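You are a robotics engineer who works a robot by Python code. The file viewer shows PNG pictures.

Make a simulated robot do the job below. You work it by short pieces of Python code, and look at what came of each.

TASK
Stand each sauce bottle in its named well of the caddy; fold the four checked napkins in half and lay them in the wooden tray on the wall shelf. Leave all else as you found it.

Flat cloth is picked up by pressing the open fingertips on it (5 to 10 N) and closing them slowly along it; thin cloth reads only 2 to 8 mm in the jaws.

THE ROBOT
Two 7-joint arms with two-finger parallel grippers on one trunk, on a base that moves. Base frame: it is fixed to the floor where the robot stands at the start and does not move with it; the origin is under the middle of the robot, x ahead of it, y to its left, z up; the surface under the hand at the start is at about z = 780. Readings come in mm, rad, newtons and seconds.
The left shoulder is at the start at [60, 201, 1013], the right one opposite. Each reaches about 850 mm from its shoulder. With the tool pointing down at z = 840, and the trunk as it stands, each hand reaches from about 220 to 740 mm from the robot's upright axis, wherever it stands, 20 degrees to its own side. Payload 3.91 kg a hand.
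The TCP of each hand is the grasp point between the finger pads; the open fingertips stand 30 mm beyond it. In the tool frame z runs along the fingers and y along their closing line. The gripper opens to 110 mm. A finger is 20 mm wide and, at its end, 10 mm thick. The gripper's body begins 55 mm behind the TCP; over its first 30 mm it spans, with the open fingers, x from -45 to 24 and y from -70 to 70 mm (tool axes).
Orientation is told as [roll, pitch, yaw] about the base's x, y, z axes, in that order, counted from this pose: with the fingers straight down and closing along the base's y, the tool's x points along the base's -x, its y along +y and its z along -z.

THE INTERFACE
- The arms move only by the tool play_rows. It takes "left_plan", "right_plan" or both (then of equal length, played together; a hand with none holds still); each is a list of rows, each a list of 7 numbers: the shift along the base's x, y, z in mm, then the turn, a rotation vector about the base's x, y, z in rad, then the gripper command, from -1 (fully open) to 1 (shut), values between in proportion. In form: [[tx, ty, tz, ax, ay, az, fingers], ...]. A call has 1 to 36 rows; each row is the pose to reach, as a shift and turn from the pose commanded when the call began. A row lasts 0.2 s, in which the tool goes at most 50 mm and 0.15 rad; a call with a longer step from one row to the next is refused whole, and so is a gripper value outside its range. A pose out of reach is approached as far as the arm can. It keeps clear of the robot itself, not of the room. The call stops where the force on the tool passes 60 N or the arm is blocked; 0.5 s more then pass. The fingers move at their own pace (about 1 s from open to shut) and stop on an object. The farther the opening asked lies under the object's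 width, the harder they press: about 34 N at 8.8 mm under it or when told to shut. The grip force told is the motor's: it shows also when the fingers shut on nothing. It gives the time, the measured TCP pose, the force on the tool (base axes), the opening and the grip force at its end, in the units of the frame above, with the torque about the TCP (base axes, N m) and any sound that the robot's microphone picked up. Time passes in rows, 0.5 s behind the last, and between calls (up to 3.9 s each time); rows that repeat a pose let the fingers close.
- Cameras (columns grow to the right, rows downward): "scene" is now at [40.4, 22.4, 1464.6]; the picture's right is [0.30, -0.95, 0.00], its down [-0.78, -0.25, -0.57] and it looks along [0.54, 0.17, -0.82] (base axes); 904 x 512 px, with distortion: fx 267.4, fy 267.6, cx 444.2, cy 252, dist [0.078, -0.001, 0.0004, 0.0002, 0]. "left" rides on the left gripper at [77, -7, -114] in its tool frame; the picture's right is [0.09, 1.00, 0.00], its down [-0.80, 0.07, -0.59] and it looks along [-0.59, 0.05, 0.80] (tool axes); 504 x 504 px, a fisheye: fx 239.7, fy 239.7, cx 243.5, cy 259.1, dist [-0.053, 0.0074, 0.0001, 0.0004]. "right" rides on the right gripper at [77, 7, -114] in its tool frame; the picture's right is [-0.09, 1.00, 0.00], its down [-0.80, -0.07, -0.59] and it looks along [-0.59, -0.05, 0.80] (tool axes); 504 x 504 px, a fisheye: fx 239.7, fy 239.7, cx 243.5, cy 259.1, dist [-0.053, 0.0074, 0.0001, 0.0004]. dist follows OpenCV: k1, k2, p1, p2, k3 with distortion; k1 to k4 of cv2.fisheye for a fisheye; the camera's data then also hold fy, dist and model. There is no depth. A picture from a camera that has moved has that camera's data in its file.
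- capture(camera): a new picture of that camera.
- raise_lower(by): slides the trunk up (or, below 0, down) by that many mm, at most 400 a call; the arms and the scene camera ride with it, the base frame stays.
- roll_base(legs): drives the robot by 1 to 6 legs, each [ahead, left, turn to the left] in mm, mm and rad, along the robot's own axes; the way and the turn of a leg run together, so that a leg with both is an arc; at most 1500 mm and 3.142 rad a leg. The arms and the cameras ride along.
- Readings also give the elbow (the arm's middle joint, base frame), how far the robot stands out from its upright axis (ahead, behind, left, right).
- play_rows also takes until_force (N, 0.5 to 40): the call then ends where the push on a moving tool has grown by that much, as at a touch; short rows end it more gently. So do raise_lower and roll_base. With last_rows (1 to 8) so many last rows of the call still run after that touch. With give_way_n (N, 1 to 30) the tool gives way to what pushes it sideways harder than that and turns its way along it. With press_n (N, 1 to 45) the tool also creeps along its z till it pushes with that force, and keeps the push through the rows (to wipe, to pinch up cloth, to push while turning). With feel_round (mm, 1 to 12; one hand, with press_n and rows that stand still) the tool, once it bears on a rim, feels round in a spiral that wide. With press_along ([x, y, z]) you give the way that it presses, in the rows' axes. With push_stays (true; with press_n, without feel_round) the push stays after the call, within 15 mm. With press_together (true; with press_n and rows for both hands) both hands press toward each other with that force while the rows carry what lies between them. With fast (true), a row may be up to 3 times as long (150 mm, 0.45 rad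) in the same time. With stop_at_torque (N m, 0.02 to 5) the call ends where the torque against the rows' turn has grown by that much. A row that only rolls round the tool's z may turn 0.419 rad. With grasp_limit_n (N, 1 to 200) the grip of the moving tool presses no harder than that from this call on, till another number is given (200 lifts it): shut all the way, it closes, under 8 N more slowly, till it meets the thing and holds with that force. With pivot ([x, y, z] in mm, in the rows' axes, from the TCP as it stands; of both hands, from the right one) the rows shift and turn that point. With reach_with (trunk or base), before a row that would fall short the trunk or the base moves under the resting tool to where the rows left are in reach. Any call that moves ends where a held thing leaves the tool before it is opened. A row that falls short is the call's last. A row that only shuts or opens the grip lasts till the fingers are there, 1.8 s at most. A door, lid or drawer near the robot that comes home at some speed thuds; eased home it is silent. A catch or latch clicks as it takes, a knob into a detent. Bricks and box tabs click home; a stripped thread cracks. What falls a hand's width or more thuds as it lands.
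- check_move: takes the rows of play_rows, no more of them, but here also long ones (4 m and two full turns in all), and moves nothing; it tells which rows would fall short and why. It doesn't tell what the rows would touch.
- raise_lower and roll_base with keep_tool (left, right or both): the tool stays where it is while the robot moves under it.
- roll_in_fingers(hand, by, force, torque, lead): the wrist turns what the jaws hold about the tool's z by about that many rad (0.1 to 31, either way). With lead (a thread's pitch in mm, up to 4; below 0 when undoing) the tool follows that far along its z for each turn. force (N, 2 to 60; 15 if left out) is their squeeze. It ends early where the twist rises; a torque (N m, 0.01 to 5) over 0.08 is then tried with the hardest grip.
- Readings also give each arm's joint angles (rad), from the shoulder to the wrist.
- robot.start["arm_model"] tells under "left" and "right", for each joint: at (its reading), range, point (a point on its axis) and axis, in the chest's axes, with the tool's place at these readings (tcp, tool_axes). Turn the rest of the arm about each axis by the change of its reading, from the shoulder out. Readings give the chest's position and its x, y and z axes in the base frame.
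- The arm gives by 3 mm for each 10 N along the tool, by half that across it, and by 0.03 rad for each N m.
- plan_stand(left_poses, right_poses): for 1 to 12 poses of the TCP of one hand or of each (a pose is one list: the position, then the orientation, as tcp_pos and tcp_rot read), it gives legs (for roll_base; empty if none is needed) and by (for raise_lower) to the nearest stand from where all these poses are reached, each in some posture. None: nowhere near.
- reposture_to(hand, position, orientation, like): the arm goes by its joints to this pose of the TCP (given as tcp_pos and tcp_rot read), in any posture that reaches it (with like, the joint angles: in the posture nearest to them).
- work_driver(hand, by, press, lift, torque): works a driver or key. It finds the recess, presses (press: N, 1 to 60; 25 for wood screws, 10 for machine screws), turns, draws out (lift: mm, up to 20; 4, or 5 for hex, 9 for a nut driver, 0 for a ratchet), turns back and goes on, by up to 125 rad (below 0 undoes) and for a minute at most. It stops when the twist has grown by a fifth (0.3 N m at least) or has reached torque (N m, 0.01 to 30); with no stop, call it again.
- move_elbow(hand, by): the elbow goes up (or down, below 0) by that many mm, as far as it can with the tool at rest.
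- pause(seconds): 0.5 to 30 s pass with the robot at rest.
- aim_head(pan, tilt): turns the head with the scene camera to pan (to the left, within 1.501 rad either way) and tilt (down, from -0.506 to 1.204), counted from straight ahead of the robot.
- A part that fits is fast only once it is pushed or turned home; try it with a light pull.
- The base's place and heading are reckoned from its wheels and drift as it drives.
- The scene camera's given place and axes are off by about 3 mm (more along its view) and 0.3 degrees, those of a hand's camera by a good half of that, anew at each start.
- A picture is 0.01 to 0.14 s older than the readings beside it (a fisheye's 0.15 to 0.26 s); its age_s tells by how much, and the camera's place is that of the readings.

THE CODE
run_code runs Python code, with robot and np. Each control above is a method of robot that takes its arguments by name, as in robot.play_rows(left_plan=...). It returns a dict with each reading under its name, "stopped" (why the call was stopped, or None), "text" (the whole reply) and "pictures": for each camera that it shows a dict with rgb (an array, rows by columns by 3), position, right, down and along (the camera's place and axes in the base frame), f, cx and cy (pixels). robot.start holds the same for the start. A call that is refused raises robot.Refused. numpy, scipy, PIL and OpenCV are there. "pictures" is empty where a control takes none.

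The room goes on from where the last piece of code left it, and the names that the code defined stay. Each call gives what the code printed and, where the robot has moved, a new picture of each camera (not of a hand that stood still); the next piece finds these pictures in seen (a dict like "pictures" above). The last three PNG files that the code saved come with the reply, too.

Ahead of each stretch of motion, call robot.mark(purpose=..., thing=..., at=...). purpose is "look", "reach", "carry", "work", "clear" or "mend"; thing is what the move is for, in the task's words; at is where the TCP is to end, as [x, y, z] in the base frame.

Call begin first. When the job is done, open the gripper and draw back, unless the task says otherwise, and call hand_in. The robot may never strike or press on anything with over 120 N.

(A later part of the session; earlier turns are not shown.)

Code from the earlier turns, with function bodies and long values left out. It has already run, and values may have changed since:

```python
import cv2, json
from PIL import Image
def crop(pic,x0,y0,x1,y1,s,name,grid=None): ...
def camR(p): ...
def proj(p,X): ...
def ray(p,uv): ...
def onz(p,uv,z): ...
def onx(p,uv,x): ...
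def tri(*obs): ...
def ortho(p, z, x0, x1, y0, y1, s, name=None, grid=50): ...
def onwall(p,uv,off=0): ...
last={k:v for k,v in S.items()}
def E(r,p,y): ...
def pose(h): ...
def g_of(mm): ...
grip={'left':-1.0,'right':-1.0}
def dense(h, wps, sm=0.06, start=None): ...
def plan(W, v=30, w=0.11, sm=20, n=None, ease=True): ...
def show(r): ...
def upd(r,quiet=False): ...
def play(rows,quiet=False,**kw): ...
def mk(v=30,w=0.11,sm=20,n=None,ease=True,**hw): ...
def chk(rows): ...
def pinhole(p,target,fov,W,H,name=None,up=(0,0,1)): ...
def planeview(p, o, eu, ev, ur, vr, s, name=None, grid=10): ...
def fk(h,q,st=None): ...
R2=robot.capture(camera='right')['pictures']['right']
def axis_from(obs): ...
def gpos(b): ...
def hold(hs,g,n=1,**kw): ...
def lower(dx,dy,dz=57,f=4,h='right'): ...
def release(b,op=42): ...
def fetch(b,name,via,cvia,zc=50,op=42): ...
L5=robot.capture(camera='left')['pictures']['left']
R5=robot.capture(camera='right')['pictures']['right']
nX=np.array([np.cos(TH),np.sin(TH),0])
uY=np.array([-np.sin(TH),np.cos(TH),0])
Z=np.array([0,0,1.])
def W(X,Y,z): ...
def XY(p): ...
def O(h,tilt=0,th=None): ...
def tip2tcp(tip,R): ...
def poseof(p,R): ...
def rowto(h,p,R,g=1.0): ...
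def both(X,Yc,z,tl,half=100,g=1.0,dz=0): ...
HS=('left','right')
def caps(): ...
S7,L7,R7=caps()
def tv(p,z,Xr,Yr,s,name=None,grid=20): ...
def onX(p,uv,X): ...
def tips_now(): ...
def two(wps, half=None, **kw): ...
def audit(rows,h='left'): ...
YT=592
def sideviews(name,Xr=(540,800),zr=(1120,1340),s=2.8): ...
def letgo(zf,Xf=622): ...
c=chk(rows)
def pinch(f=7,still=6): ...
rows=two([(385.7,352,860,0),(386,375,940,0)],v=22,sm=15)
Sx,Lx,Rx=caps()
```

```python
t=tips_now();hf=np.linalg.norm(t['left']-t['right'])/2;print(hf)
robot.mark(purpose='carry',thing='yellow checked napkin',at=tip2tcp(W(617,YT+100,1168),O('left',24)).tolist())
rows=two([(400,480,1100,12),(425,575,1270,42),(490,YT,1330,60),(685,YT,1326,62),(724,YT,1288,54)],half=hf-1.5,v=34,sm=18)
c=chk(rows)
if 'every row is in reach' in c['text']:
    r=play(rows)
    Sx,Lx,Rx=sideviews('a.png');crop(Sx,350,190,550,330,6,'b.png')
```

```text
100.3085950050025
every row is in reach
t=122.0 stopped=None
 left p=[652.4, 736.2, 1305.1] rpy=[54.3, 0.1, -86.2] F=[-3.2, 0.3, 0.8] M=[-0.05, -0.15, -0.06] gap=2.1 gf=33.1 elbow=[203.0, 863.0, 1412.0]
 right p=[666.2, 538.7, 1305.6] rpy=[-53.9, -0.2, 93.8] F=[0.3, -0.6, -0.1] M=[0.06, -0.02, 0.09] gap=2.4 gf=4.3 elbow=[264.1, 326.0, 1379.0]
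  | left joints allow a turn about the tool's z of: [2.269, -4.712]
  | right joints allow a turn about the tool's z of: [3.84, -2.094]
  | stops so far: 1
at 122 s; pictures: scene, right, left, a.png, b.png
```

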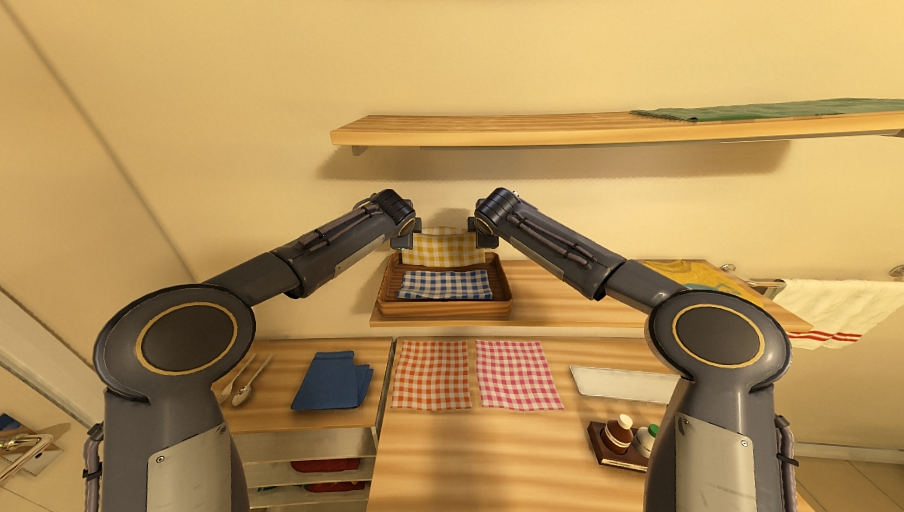

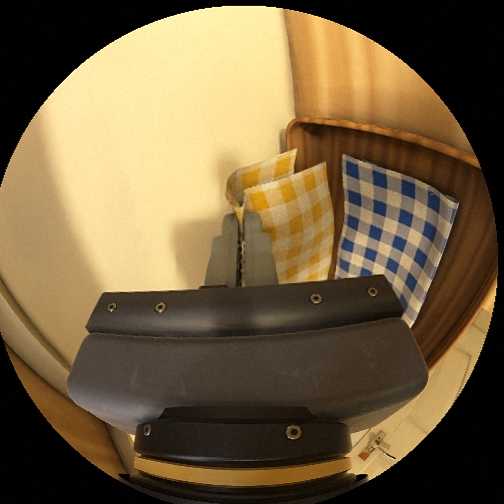

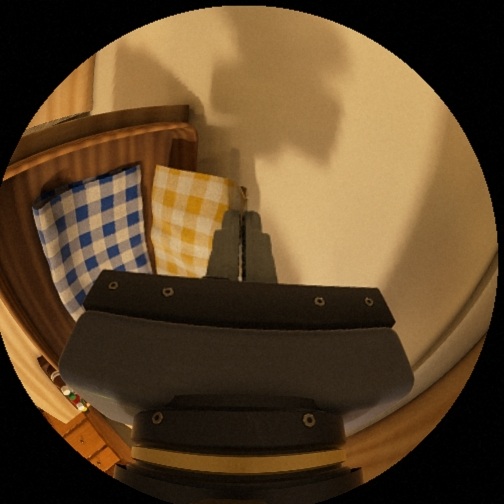

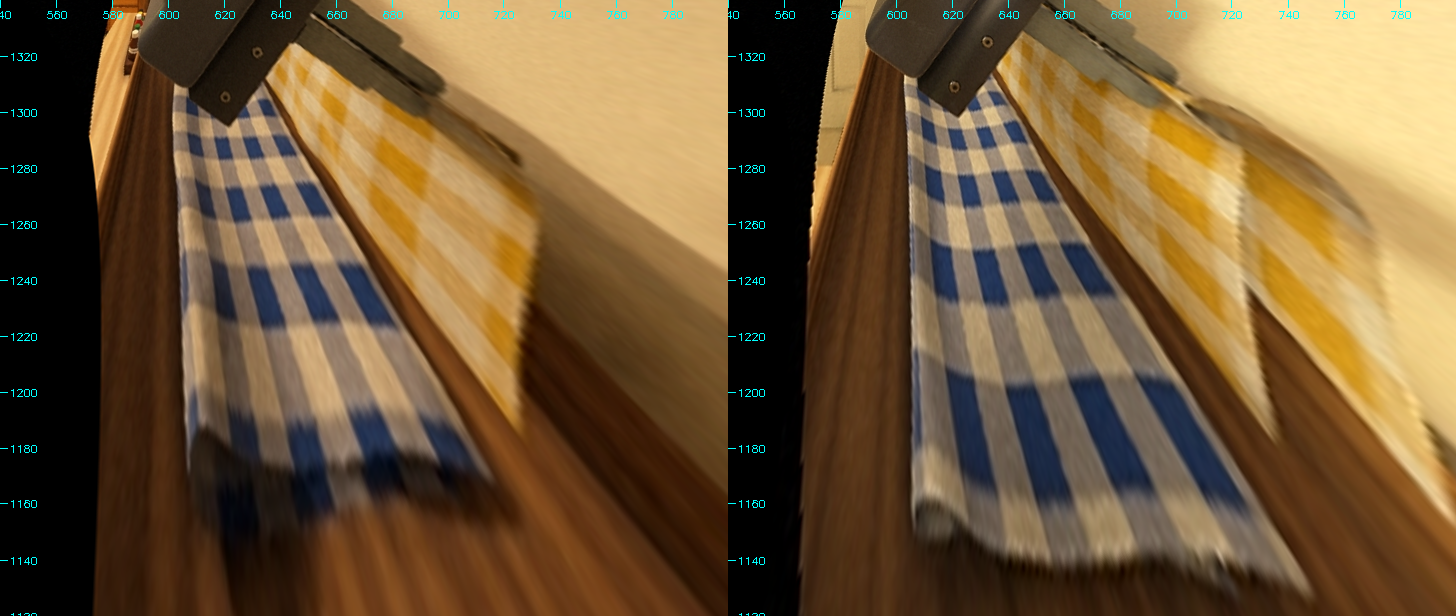

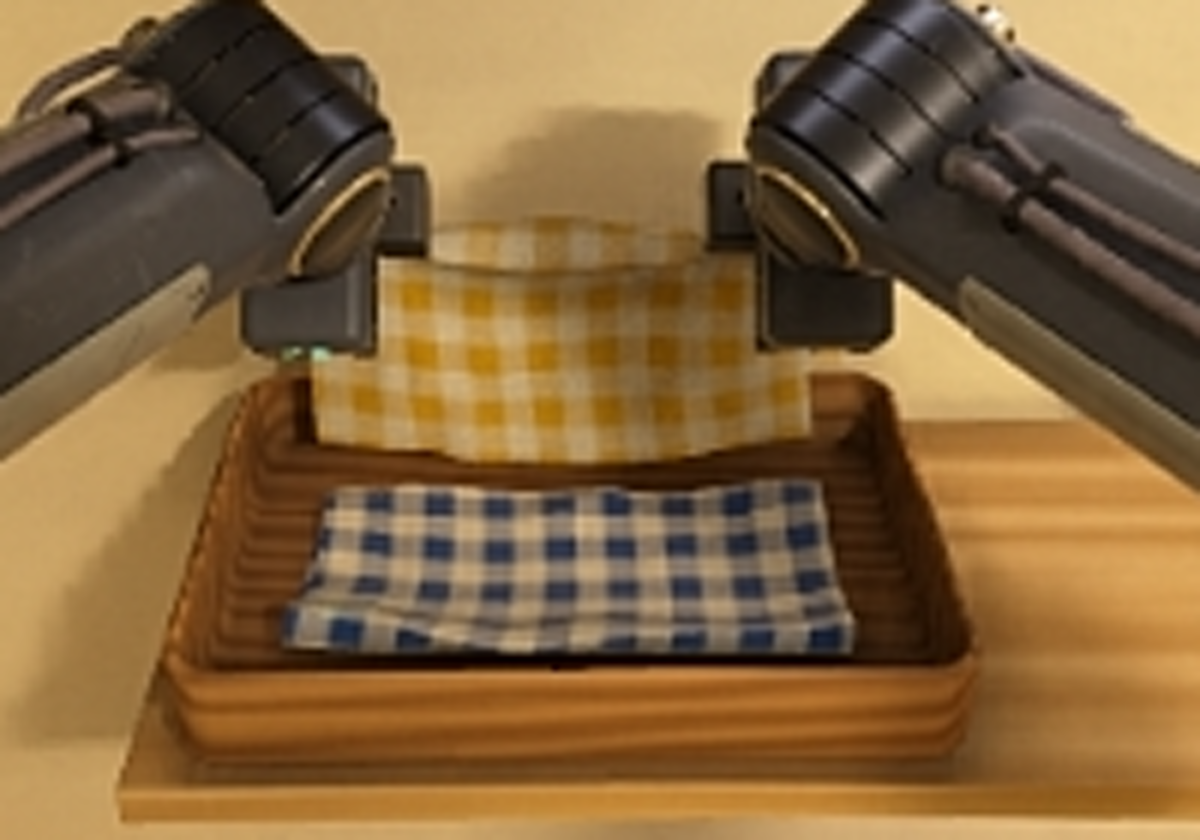

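```python
def lay(zf,Xf,tl=22):
    rows=two([(Xf+88,YT,zf+97,46),(Xf+41,YT,zf+45,32),(Xf,YT,zf,tl)],v=16,sm=10)
    r=play(rows)
    Sx,Lx,Rx=caps();crop(Sx,365,235,525,325,8,'b.png')
    Image.fromarray(np.hstack([tv(Lx,zf-8,(570,770),(630,750),4.5,grid=10),tv(Rx,zf-8,(570,770),(440,560),4.5,grid=10)])).save('a.png')
    return Sx,Lx,Rx
Sx,Lx,Rx=lay(1168,618)
```

```text
t=125.4 stopped=None
 left p=[559.9, 729.6, 1195.7] rpy=[21.7, 0.0, -86.2] F=[-1.6, -0.1, 0.7] M=[-0.03, -0.18, 0.0] gap=2.1 gf=33.1 elbow=[210.0, 880.0, 1403.0]
 right p=[572.7, 531.5, 1196.0] rpy=[-21.8, -0.1, 93.9] F=[0.2, 0.1, 0.4] M=[0.01, 0.02, 0.02] gap=2.4 gf=4.6 elbow=[270.0, 309.0, 1368.0]
  | left joints allow a turn about the tool's z of: [2.094, -4.887]
  | right joints allow a turn about the tool's z of: [4.014, -2.094]
  | stops so far: 1
at 125 s; pictures: scene, right, left, b.png, a.png
```

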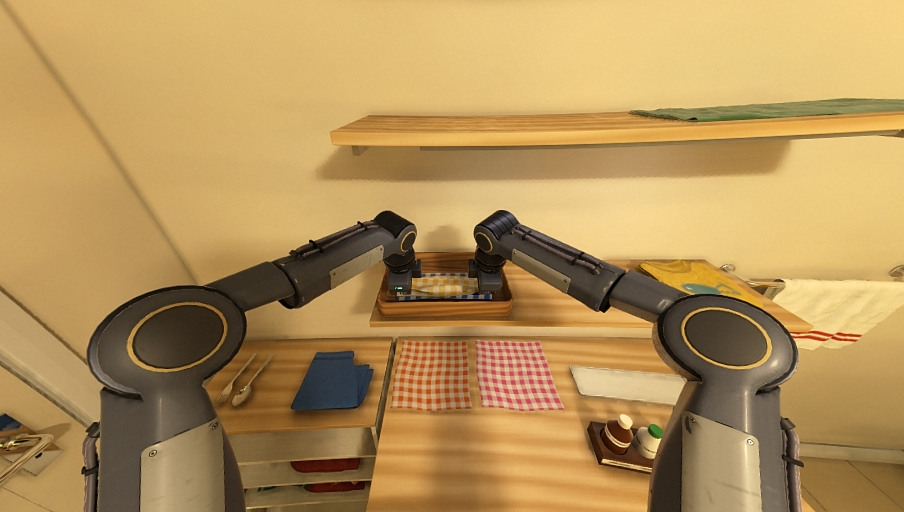

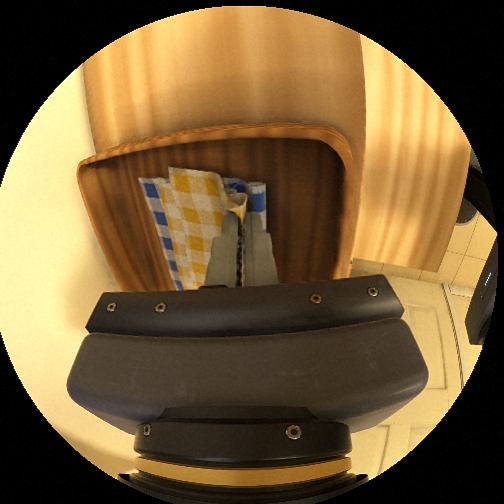

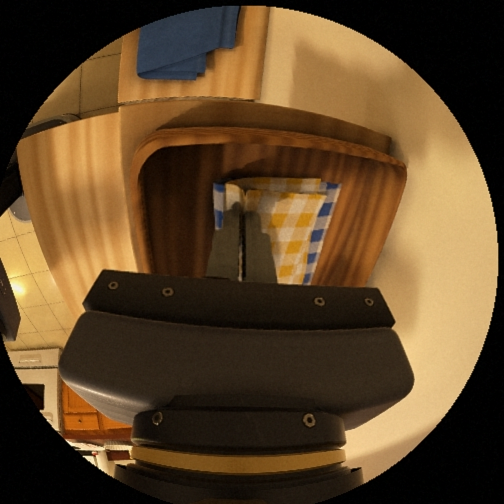

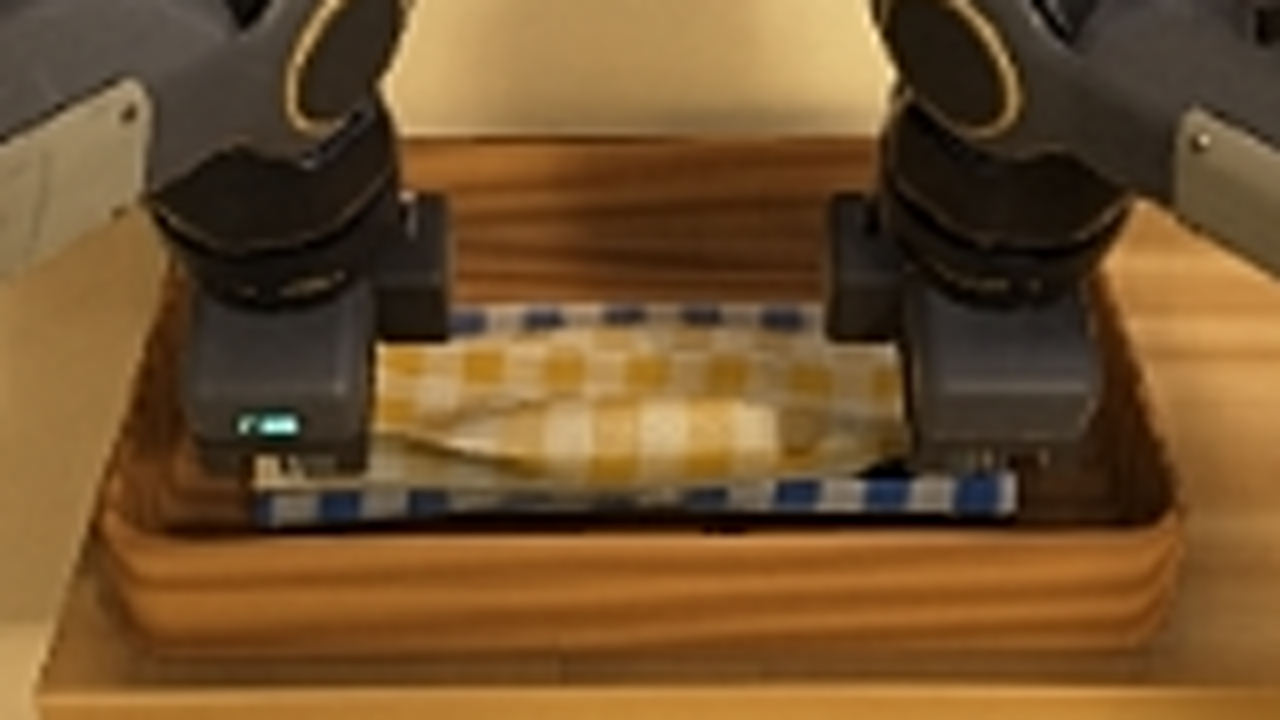

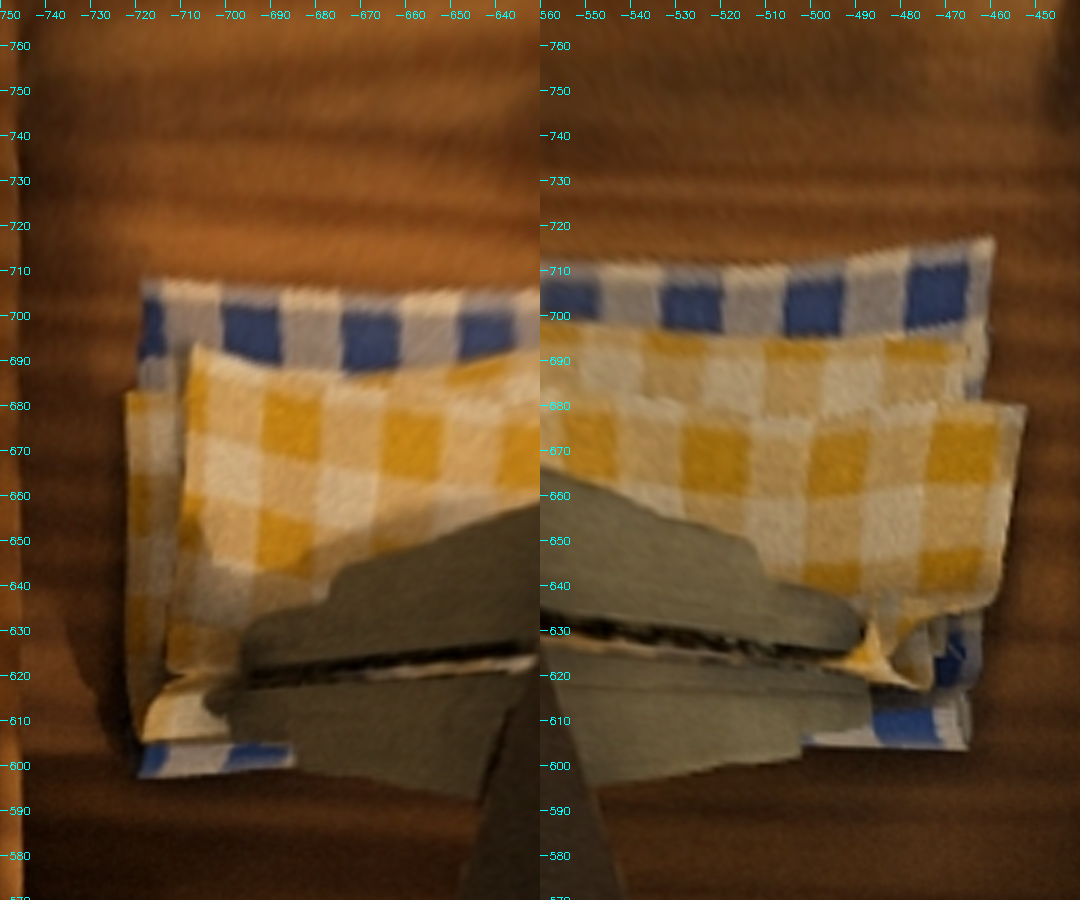

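```python
robot.mark(purpose='work',thing='yellow checked napkin (draw the fold smooth)',at=tip2tcp(W(595,YT+100,1170),O('left',10)).tolist())
r=play(two([(595,YT,1170,10)],half=99.5,v=10,sm=0))
Sx,Lx,Rx=caps();crop(Sx,365,235,525,325,8,'b.png')
Image.fromarray(np.hstack([tv(Lx,1156,(540,750),(630,750),4.5,grid=10),tv(Rx,1156,(540,750),(440,560),4.5,grid=10)])).save('a.png')
```

```text
t=126.6 stopped=None
 left p=[542.8, 728.3, 1199.8] rpy=[9.9, 0.0, -86.3] F=[-0.7, 0.2, 0.1] M=[-0.04, -0.11, 0.0] gap=2.1 gf=32.6 elbow=[227.0, 870.0, 1391.0]
 right p=[555.9, 530.3, 1199.5] rpy=[-10.2, 0.1, 93.9] F=[0.4, 0.1, -0.2] M=[0.0, 0.03, 0.0] gap=2.4 gf=4.1 elbow=[283.0, 326.0, 1359.0]
  | left joints allow a turn about the tool's z of: [2.094, -4.363]
  | right joints allow a turn about the tool's z of: [4.189, -2.094]
  | stops so far: 1
at 127 s; pictures: scene, right, left, b.png, a.png
```

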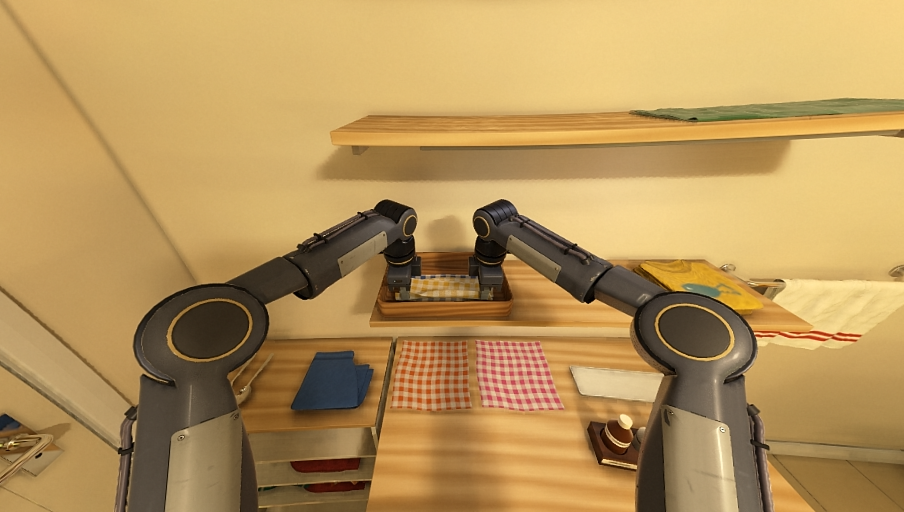

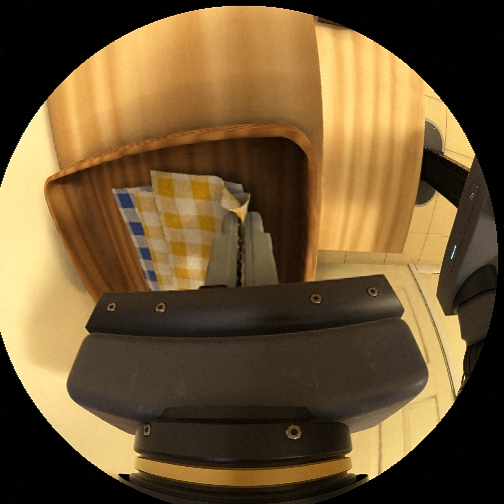

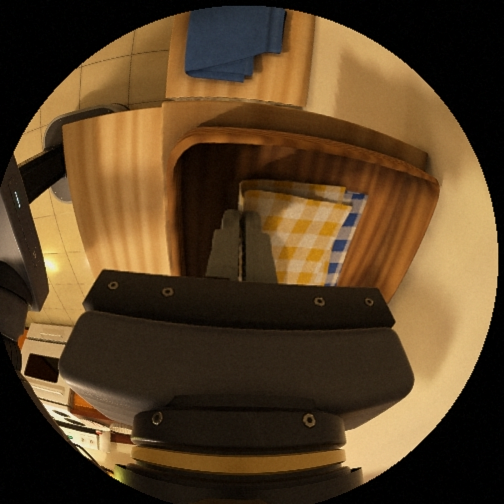

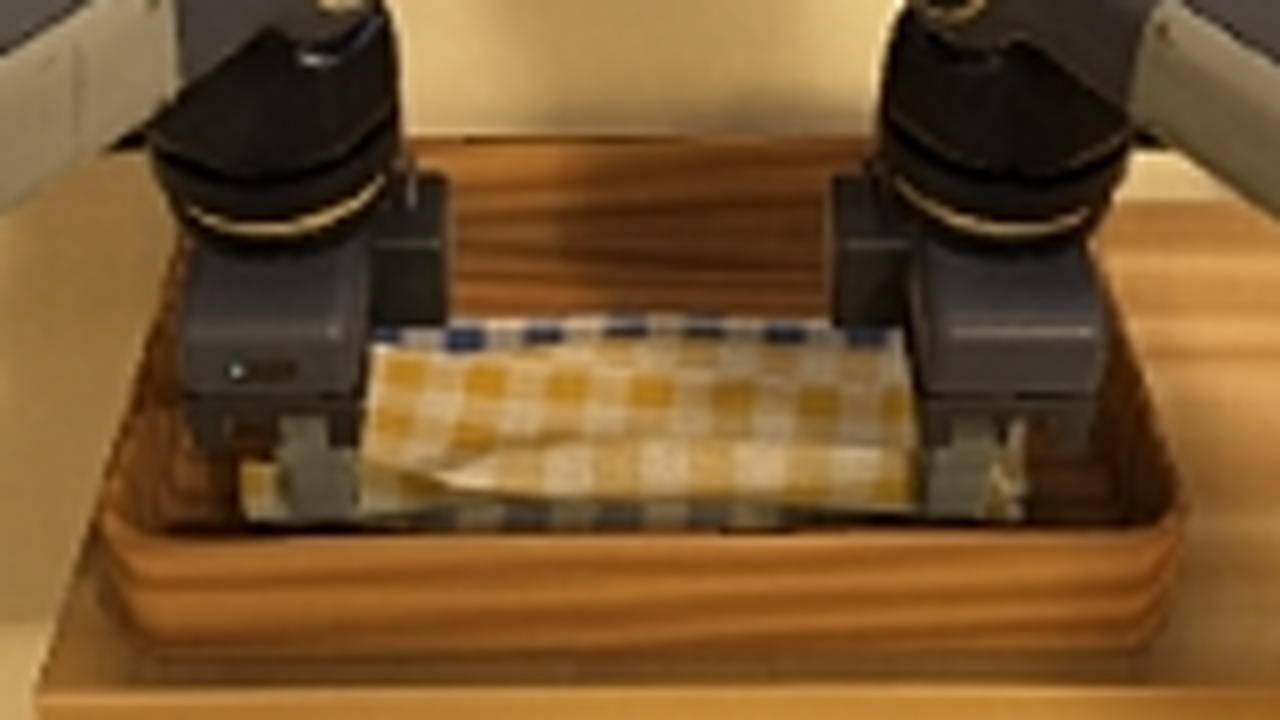

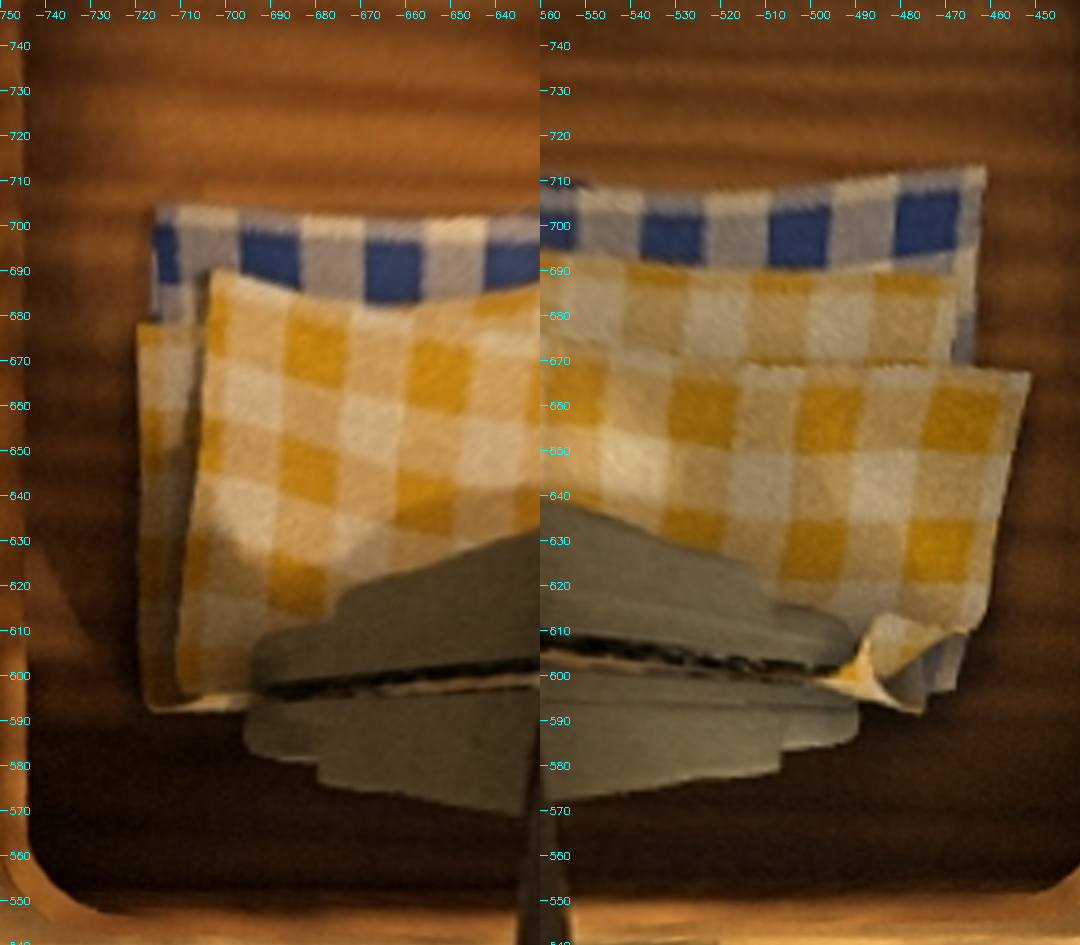

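```python
robot.mark(purpose='clear',thing='folded yellow napkin in the tray',at=tip2tcp(W(520,YT+100,1238),O('left',14)).tolist())
hold(HS,g_of(15),quiet=True)
r=play(two([(581,YT,1172,4),(580,YT,1198,4),(574,YT,1222,10,g_of(22)),(520,YT,1238,14,g_of(52))],v=18,sm=5))
def trayview(z):
    Sx,Lx,Rx=caps()
    crop(Sx,365,235,525,325,8,'a.png')
    Image.fromarray(np.hstack([tv(Lx,z,(540,780),(440,750),2.4),tv(Rx,z,(540,780),(440,750),2.4)])).save('b.png')
    return Sx,Lx,Rx
Sx,Lx,Rx=trayview(1157)
```

```text
t=130.2 stopped=None
 left p=[466.3, 723.7, 1266.5] rpy=[13.8, -0.1, -86.0] F=[-0.7, 0.4, 0.3] M=[-0.05, -0.06, -0.01] gap=52.8 gf=0.0 elbow=[153.0, 888.0, 1436.0]
 right p=[478.6, 525.6, 1266.8] rpy=[-13.9, 0.1, 93.5] F=[0.5, -0.1, 0.0] M=[0.01, 0.05, 0.01] gap=52.5 gf=0.1 elbow=[219.0, 297.0, 1407.0]
  | left joints allow a turn about the tool's z of: [2.269, -4.189]
  | right joints allow a turn about the tool's z of: [4.014, -2.269]
  | stops so far: 1
at 130 s; pictures: scene, right, left, a.png, b.png
```

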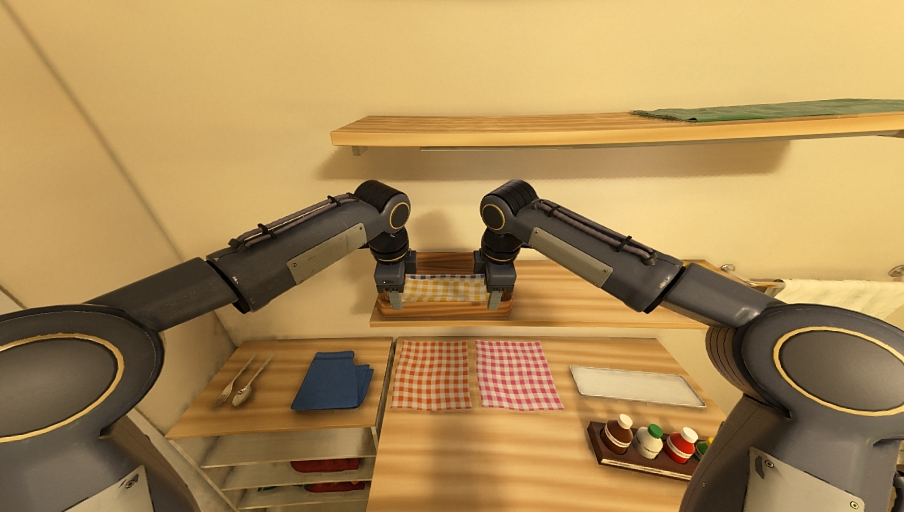

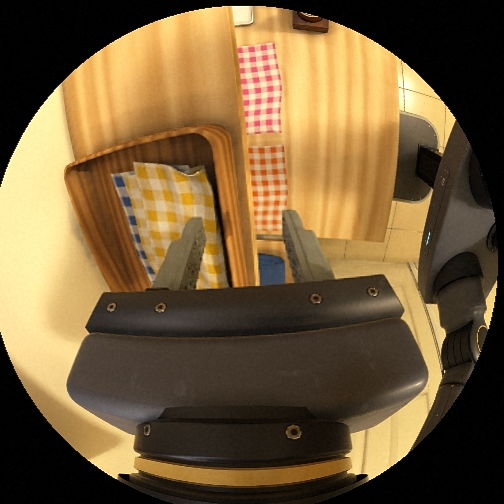

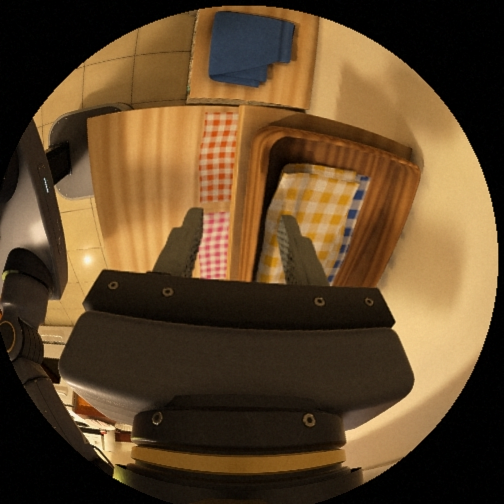

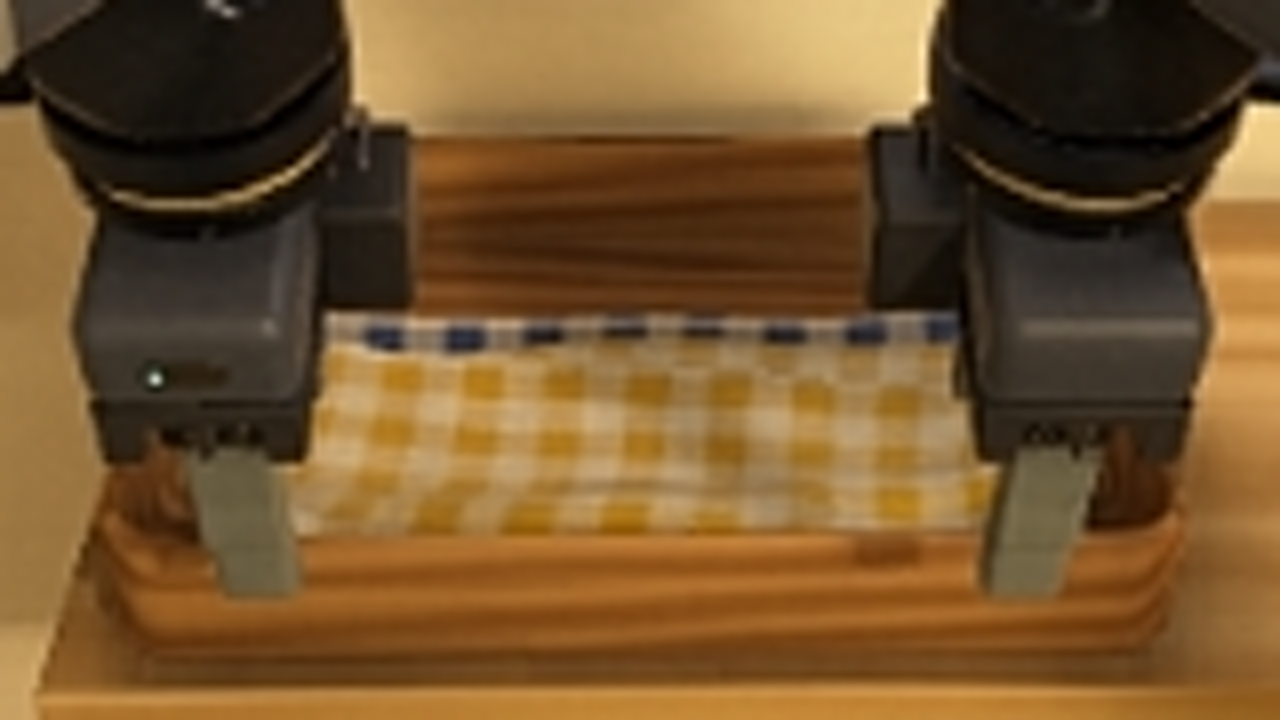

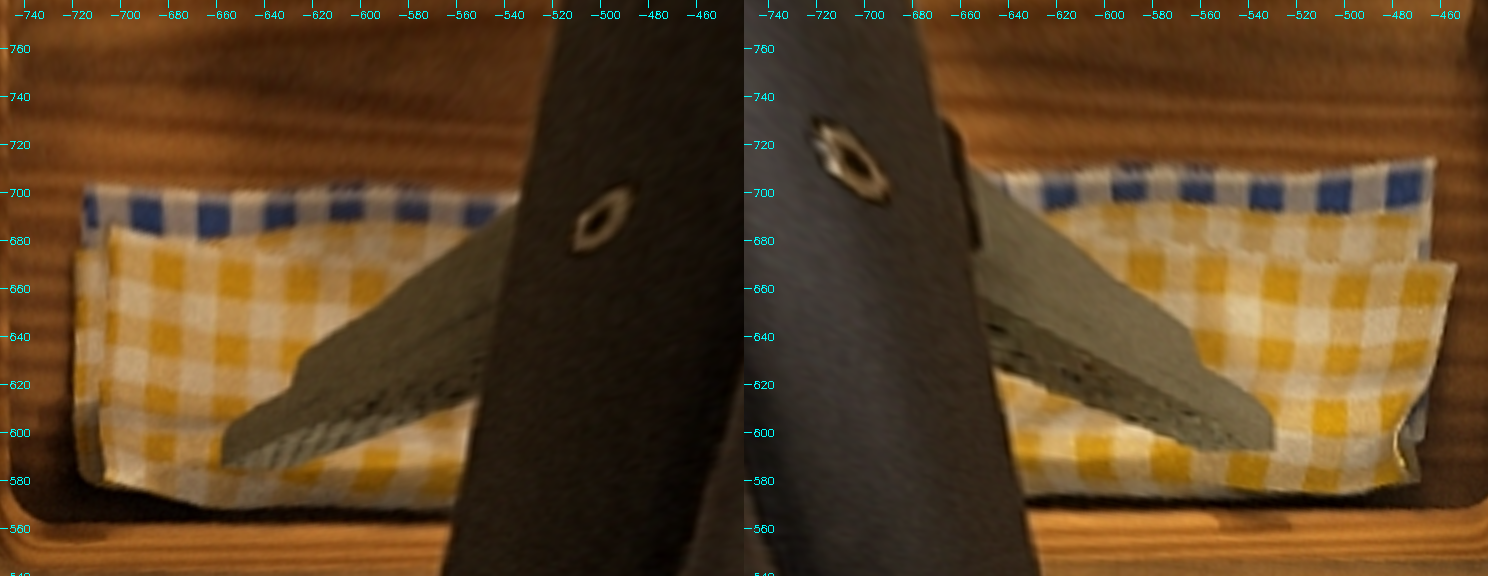

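```python
A=pinhole(R2,W(650,0,1090),120,1400,600);B=pinhole(L7,W(700,640,1080),110,700,600);C=pinhole(R7,W(680,640,1080),110,700,600)
Image.fromarray(np.vstack([A,np.hstack([B,C])])).save('a.png')
crop(L5,300,330,504,504,6,'b.png',10)
crop(R2,30,370,170,480,8,'c.png',10)
```

```text
at 130 s; pictures: a.png, b.png, c.png
```

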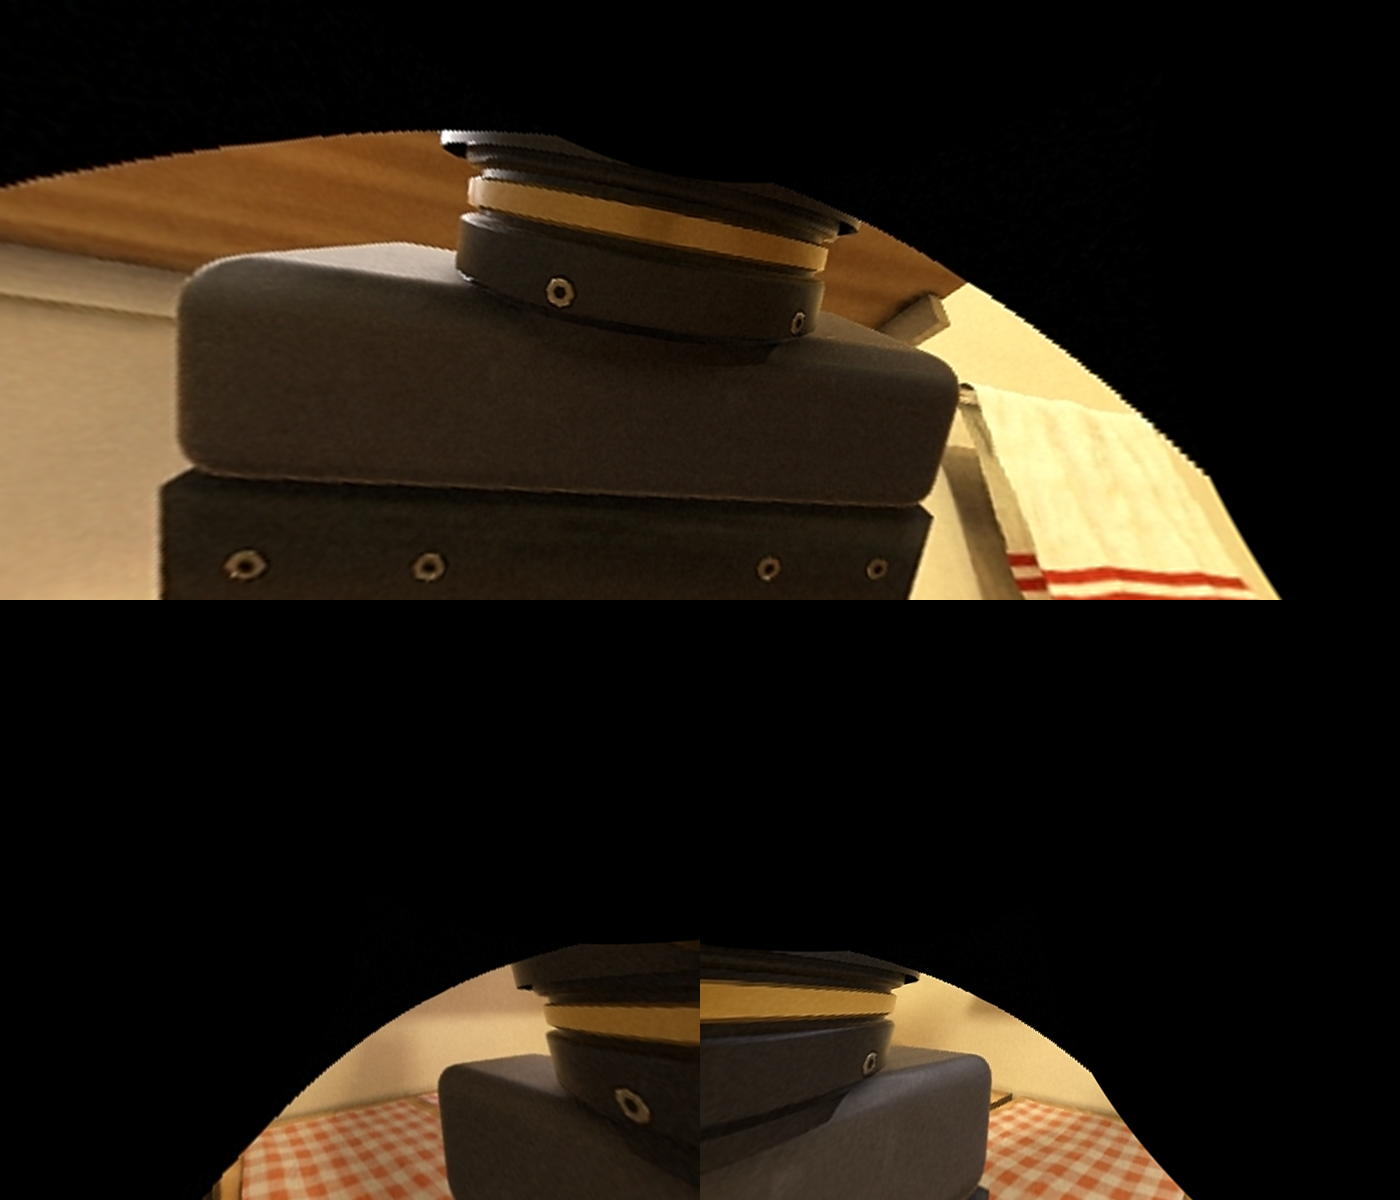

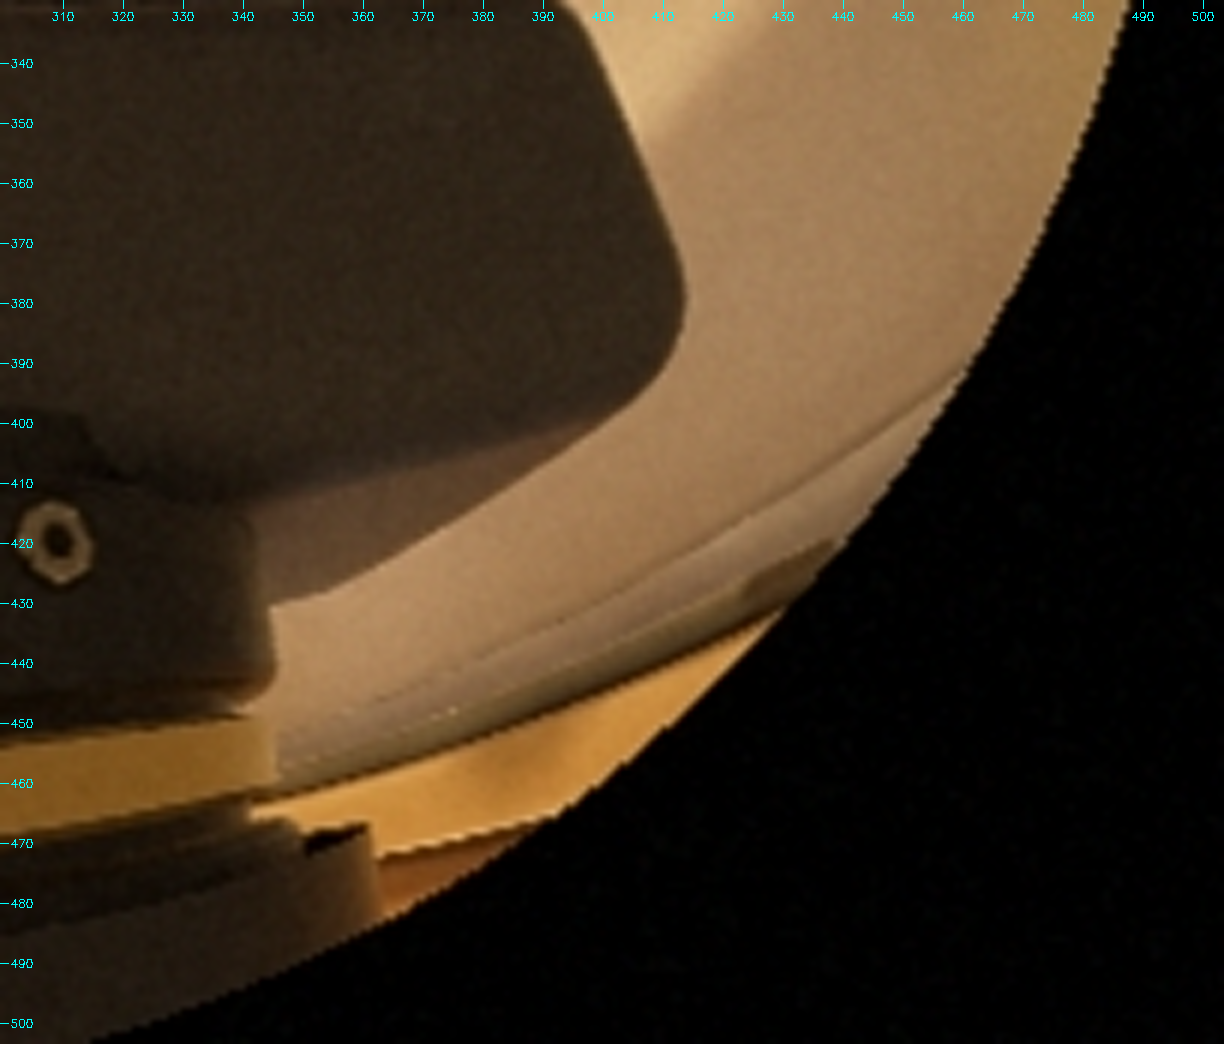

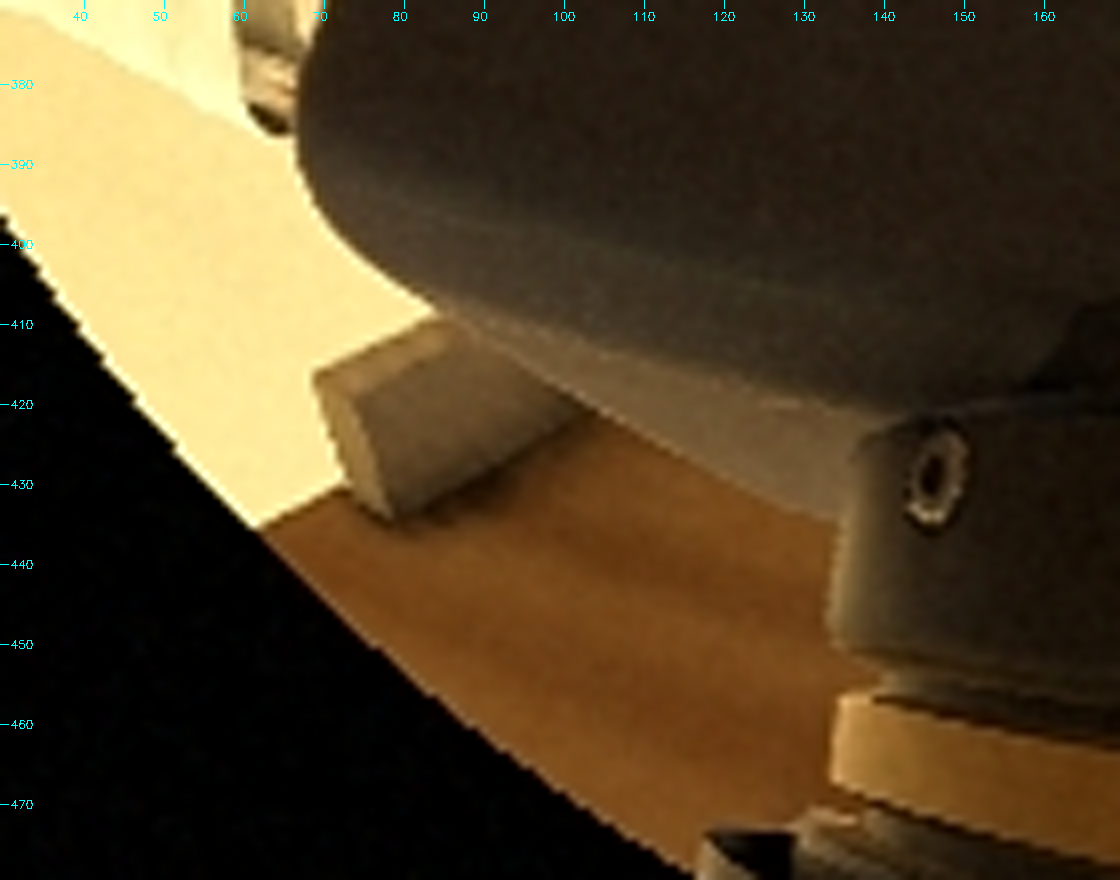

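```python
print('lower edge',onX(L5,[[390,449],[420,436]],538))
print('strip',onX(L5,[[390,443],[415,431.5]],560),onX(L5,[[390,443],[415,431.5]],580))
q=onz(R2,[[78.5,434.5],[103,420.5]],1121);print('bracket top',np.c_[q@nX,q@uY,q[:,2]])
print('bracket bottom',onX(R2,[[73.5,419.5],[69,416]],float(q[0]@nX)))
print(R2['position'],L5['position'])
# forearm clearance with the elbow straight up
for zs in (1013,960,915,890,865):
  for h,Ys,Yw in(('left',801,735),('right',399,535)):
    s=np.array([60,Ys,zs]);w=np.array([657,Yw,1016.]);d=np.linalg.norm(w-s);a=(w-s)/d
    x=(338**2-312**2+d*d)/(2*d);hh=np.sqrt(max(338**2-x*x,0));up=Z-a*a[2];up/=np.linalg.norm(up);e=s+a*x+up*hh
    f=lambda X: w+(e-w)*(w[0]-X)/(w[0]-e[0])
    print(zs,h,'d %.0f'%d,'elbow',e,'axis z at X=538: %.0f  560: %.0f  600: %.0f'%(f(538)[2],f(560)[2],f(600)[2]))
# forearm thickness from a picture
pts,_,_=fk('left',last['left_joint angles']);print(pts)
im=Sx['rgb'].copy()
for p_,rad in[(pts[5],36),(pts[5]+(pts[3]-pts[5])*100/312,42),(pts[5]+(pts[3]-pts[5])*150/312,45)]:
    c=proj(Sx,p_)[0];c2=proj(Sx,p_+rad*Sx['down'])[0];cv2.circle(im,(int(c[0]),int(c[1])),int(round(np.linalg.norm(c2-c))),(0,255,0),1)
crop(im,200,150,450,330,5,'a.png')
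```

```text
lower edge [[ 538.   591.9 1116.4]
 [ 538.   639.2 1116.3]]
strip [[ 560.   565.  1108.8]
 [ 560.   610.8 1108.9]] [[ 580.   538.7 1108.2]
 [ 580.   589.4 1108.3]]
bracket top [[ 616.8 -195.5 1121. ]
 [ 681.1 -194.2 1121. ]]
bracket bottom [[ 616.8 -194.7 1093.2]
 [ 616.8 -204.4 1090.6]]
[413.1 109.6 916.3] [ 321.1  830.7 1114.2]
1013 left d 601 elbow [ 371.9  766.5 1138.7] axis z at X=538: 1067  560: 1058  600: 1041
1013 right d 612 elbow [ 371.4  469.9 1123.5] axis z at X=538: 1061  560: 1053  600: 1037
960 left d 603 elbow [ 361.2  767.7 1109.7] axis z at X=538: 1054  560: 1047  600: 1034
960 right d 615 elbow [ 362.5  467.9 1094.1] axis z at X=538: 1048  560: 1042  600: 1031
915 left d 609 elbow [ 353.4  768.6 1079.6] axis z at X=538: 1041  560: 1036  600: 1028
915 right d 621 elbow [ 356.3  466.5 1063. ] axis z at X=538: 1035  560: 1031  600: 1025
890 left d 614 elbow [ 350.1  768.9 1060.5] axis z at X=538: 1033  560: 1030  600: 1024
890 right d 625 elbow [ 353.9  466.  1042.9] axis z at X=538: 1027  560: 1025  600: 1021
865 left d 619 elbow [ 347.8  769.2 1039.4] axis z at X=538: 1025  560: 1023  600: 1020
865 right d 631 elbow [ 352.8  465.7 1020.1] axis z at X=538: 1018  560: 1017  600: 1017
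[[  12.3  743.7  993. ]
 [   9.1  798.7 1144.2]
 [  52.6  825.3 1231.8]
 [ 154.   887.4 1436.4]
 [ 237.8  833.8 1446.2]
 [ 415.7  720.1 1467. ]
 [ 432.4  721.1 1399. ]]
at 130 s; pictures: a.png
```

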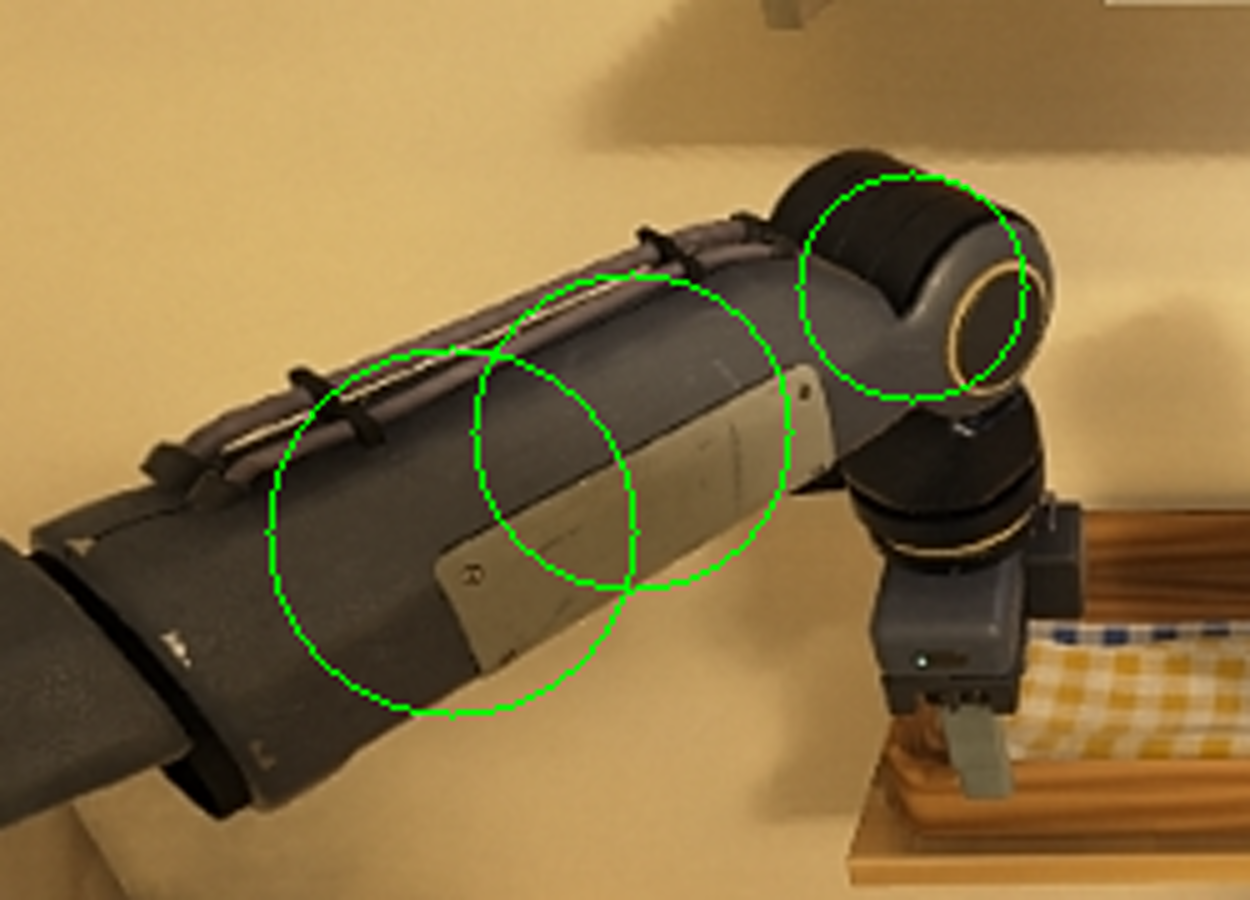

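```python
print('chest LED',XY(tri((L5,[111,208]),(R5,[372,238]))[0]),tri((L5,[111,208]),(R5,[372,238])),tri((L7,[43,293]),(R7,[428,322])))
robot.mark(purpose='reach',thing='orange checked napkin',at=W(657,732,811).tolist())
rows=two([(435,605,1215,8),(425,633,1130,0),(425,633,1075,0)],half=99,v=34,sm=18)
c=chk(rows)
if 'every row is in reach' in c['text']:
    play(rows,quiet=True)
    r=upd(robot.raise_lower(by=-254));print(r['chest position'])
    rows=two([(520,633.5,800,0),(600,633.5,793,0),(658,633.5,792,0)],half=99,v=26,sm=10)
    audit(rows);c=chk(rows)
```

```text
chest LED [174.9 660.8] (array([130.9, 670.9, 800.6]), [1.3, 1.3]) (array([131.1, 666.9, 803. ]), [1.3, 1.3])
every row is in reach
t=136.2 stopped=None
 left p=[375.1, 759.0, 851.8] rpy=[0.0, 0.1, -86.0] F=[-0.2, 0.2, 0.0] M=[-0.02, -0.01, 0.01] gap=52.8 gf=0.0 elbow=[135.0, 919.0, 1180.0]
 right p=[388.8, 560.7, 851.7] rpy=[-0.1, -0.1, 93.8] F=[-0.2, 0.0, 0.1] M=[-0.01, -0.04, 0.0] gap=52.5 gf=0.1 elbow=[246.0, 291.0, 1130.0]
  | stops so far: 1
[-38.1, 594.8, 890.4]
tip X430 z820 | wrist X430 z1055 | near corner X360 z905
tip X448 z817 | wrist X448 z1052 | near corner X378 z902
tip X471 z811 | wrist X471 z1046 | near corner X401 z896
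tip X494 z806 | wrist X494 z1041 | near corner X424 z891
tip X517 z801 | wrist X517 z1036 | near corner X447 z886
tip X540 z798 | wrist X540 z1033 | near corner X470 z883
tip X564 z796 | wrist X564 z1031 | near corner X494 z881
tip X587 z794 | wrist X587 z1029 | near corner X517 z879
tip X611 z793 | wrist X611 z1028 | near corner X541 z878
tip X635 z792 | wrist X635 z1027 | near corner X565 z877
tip X652 z792 | wrist X652 z1027 | near corner X582 z877
tip X658 z792 | wrist X658 z1027 | near corner X588 z877
every row is in reach
at 136 s; pictures: scene, right, left
```

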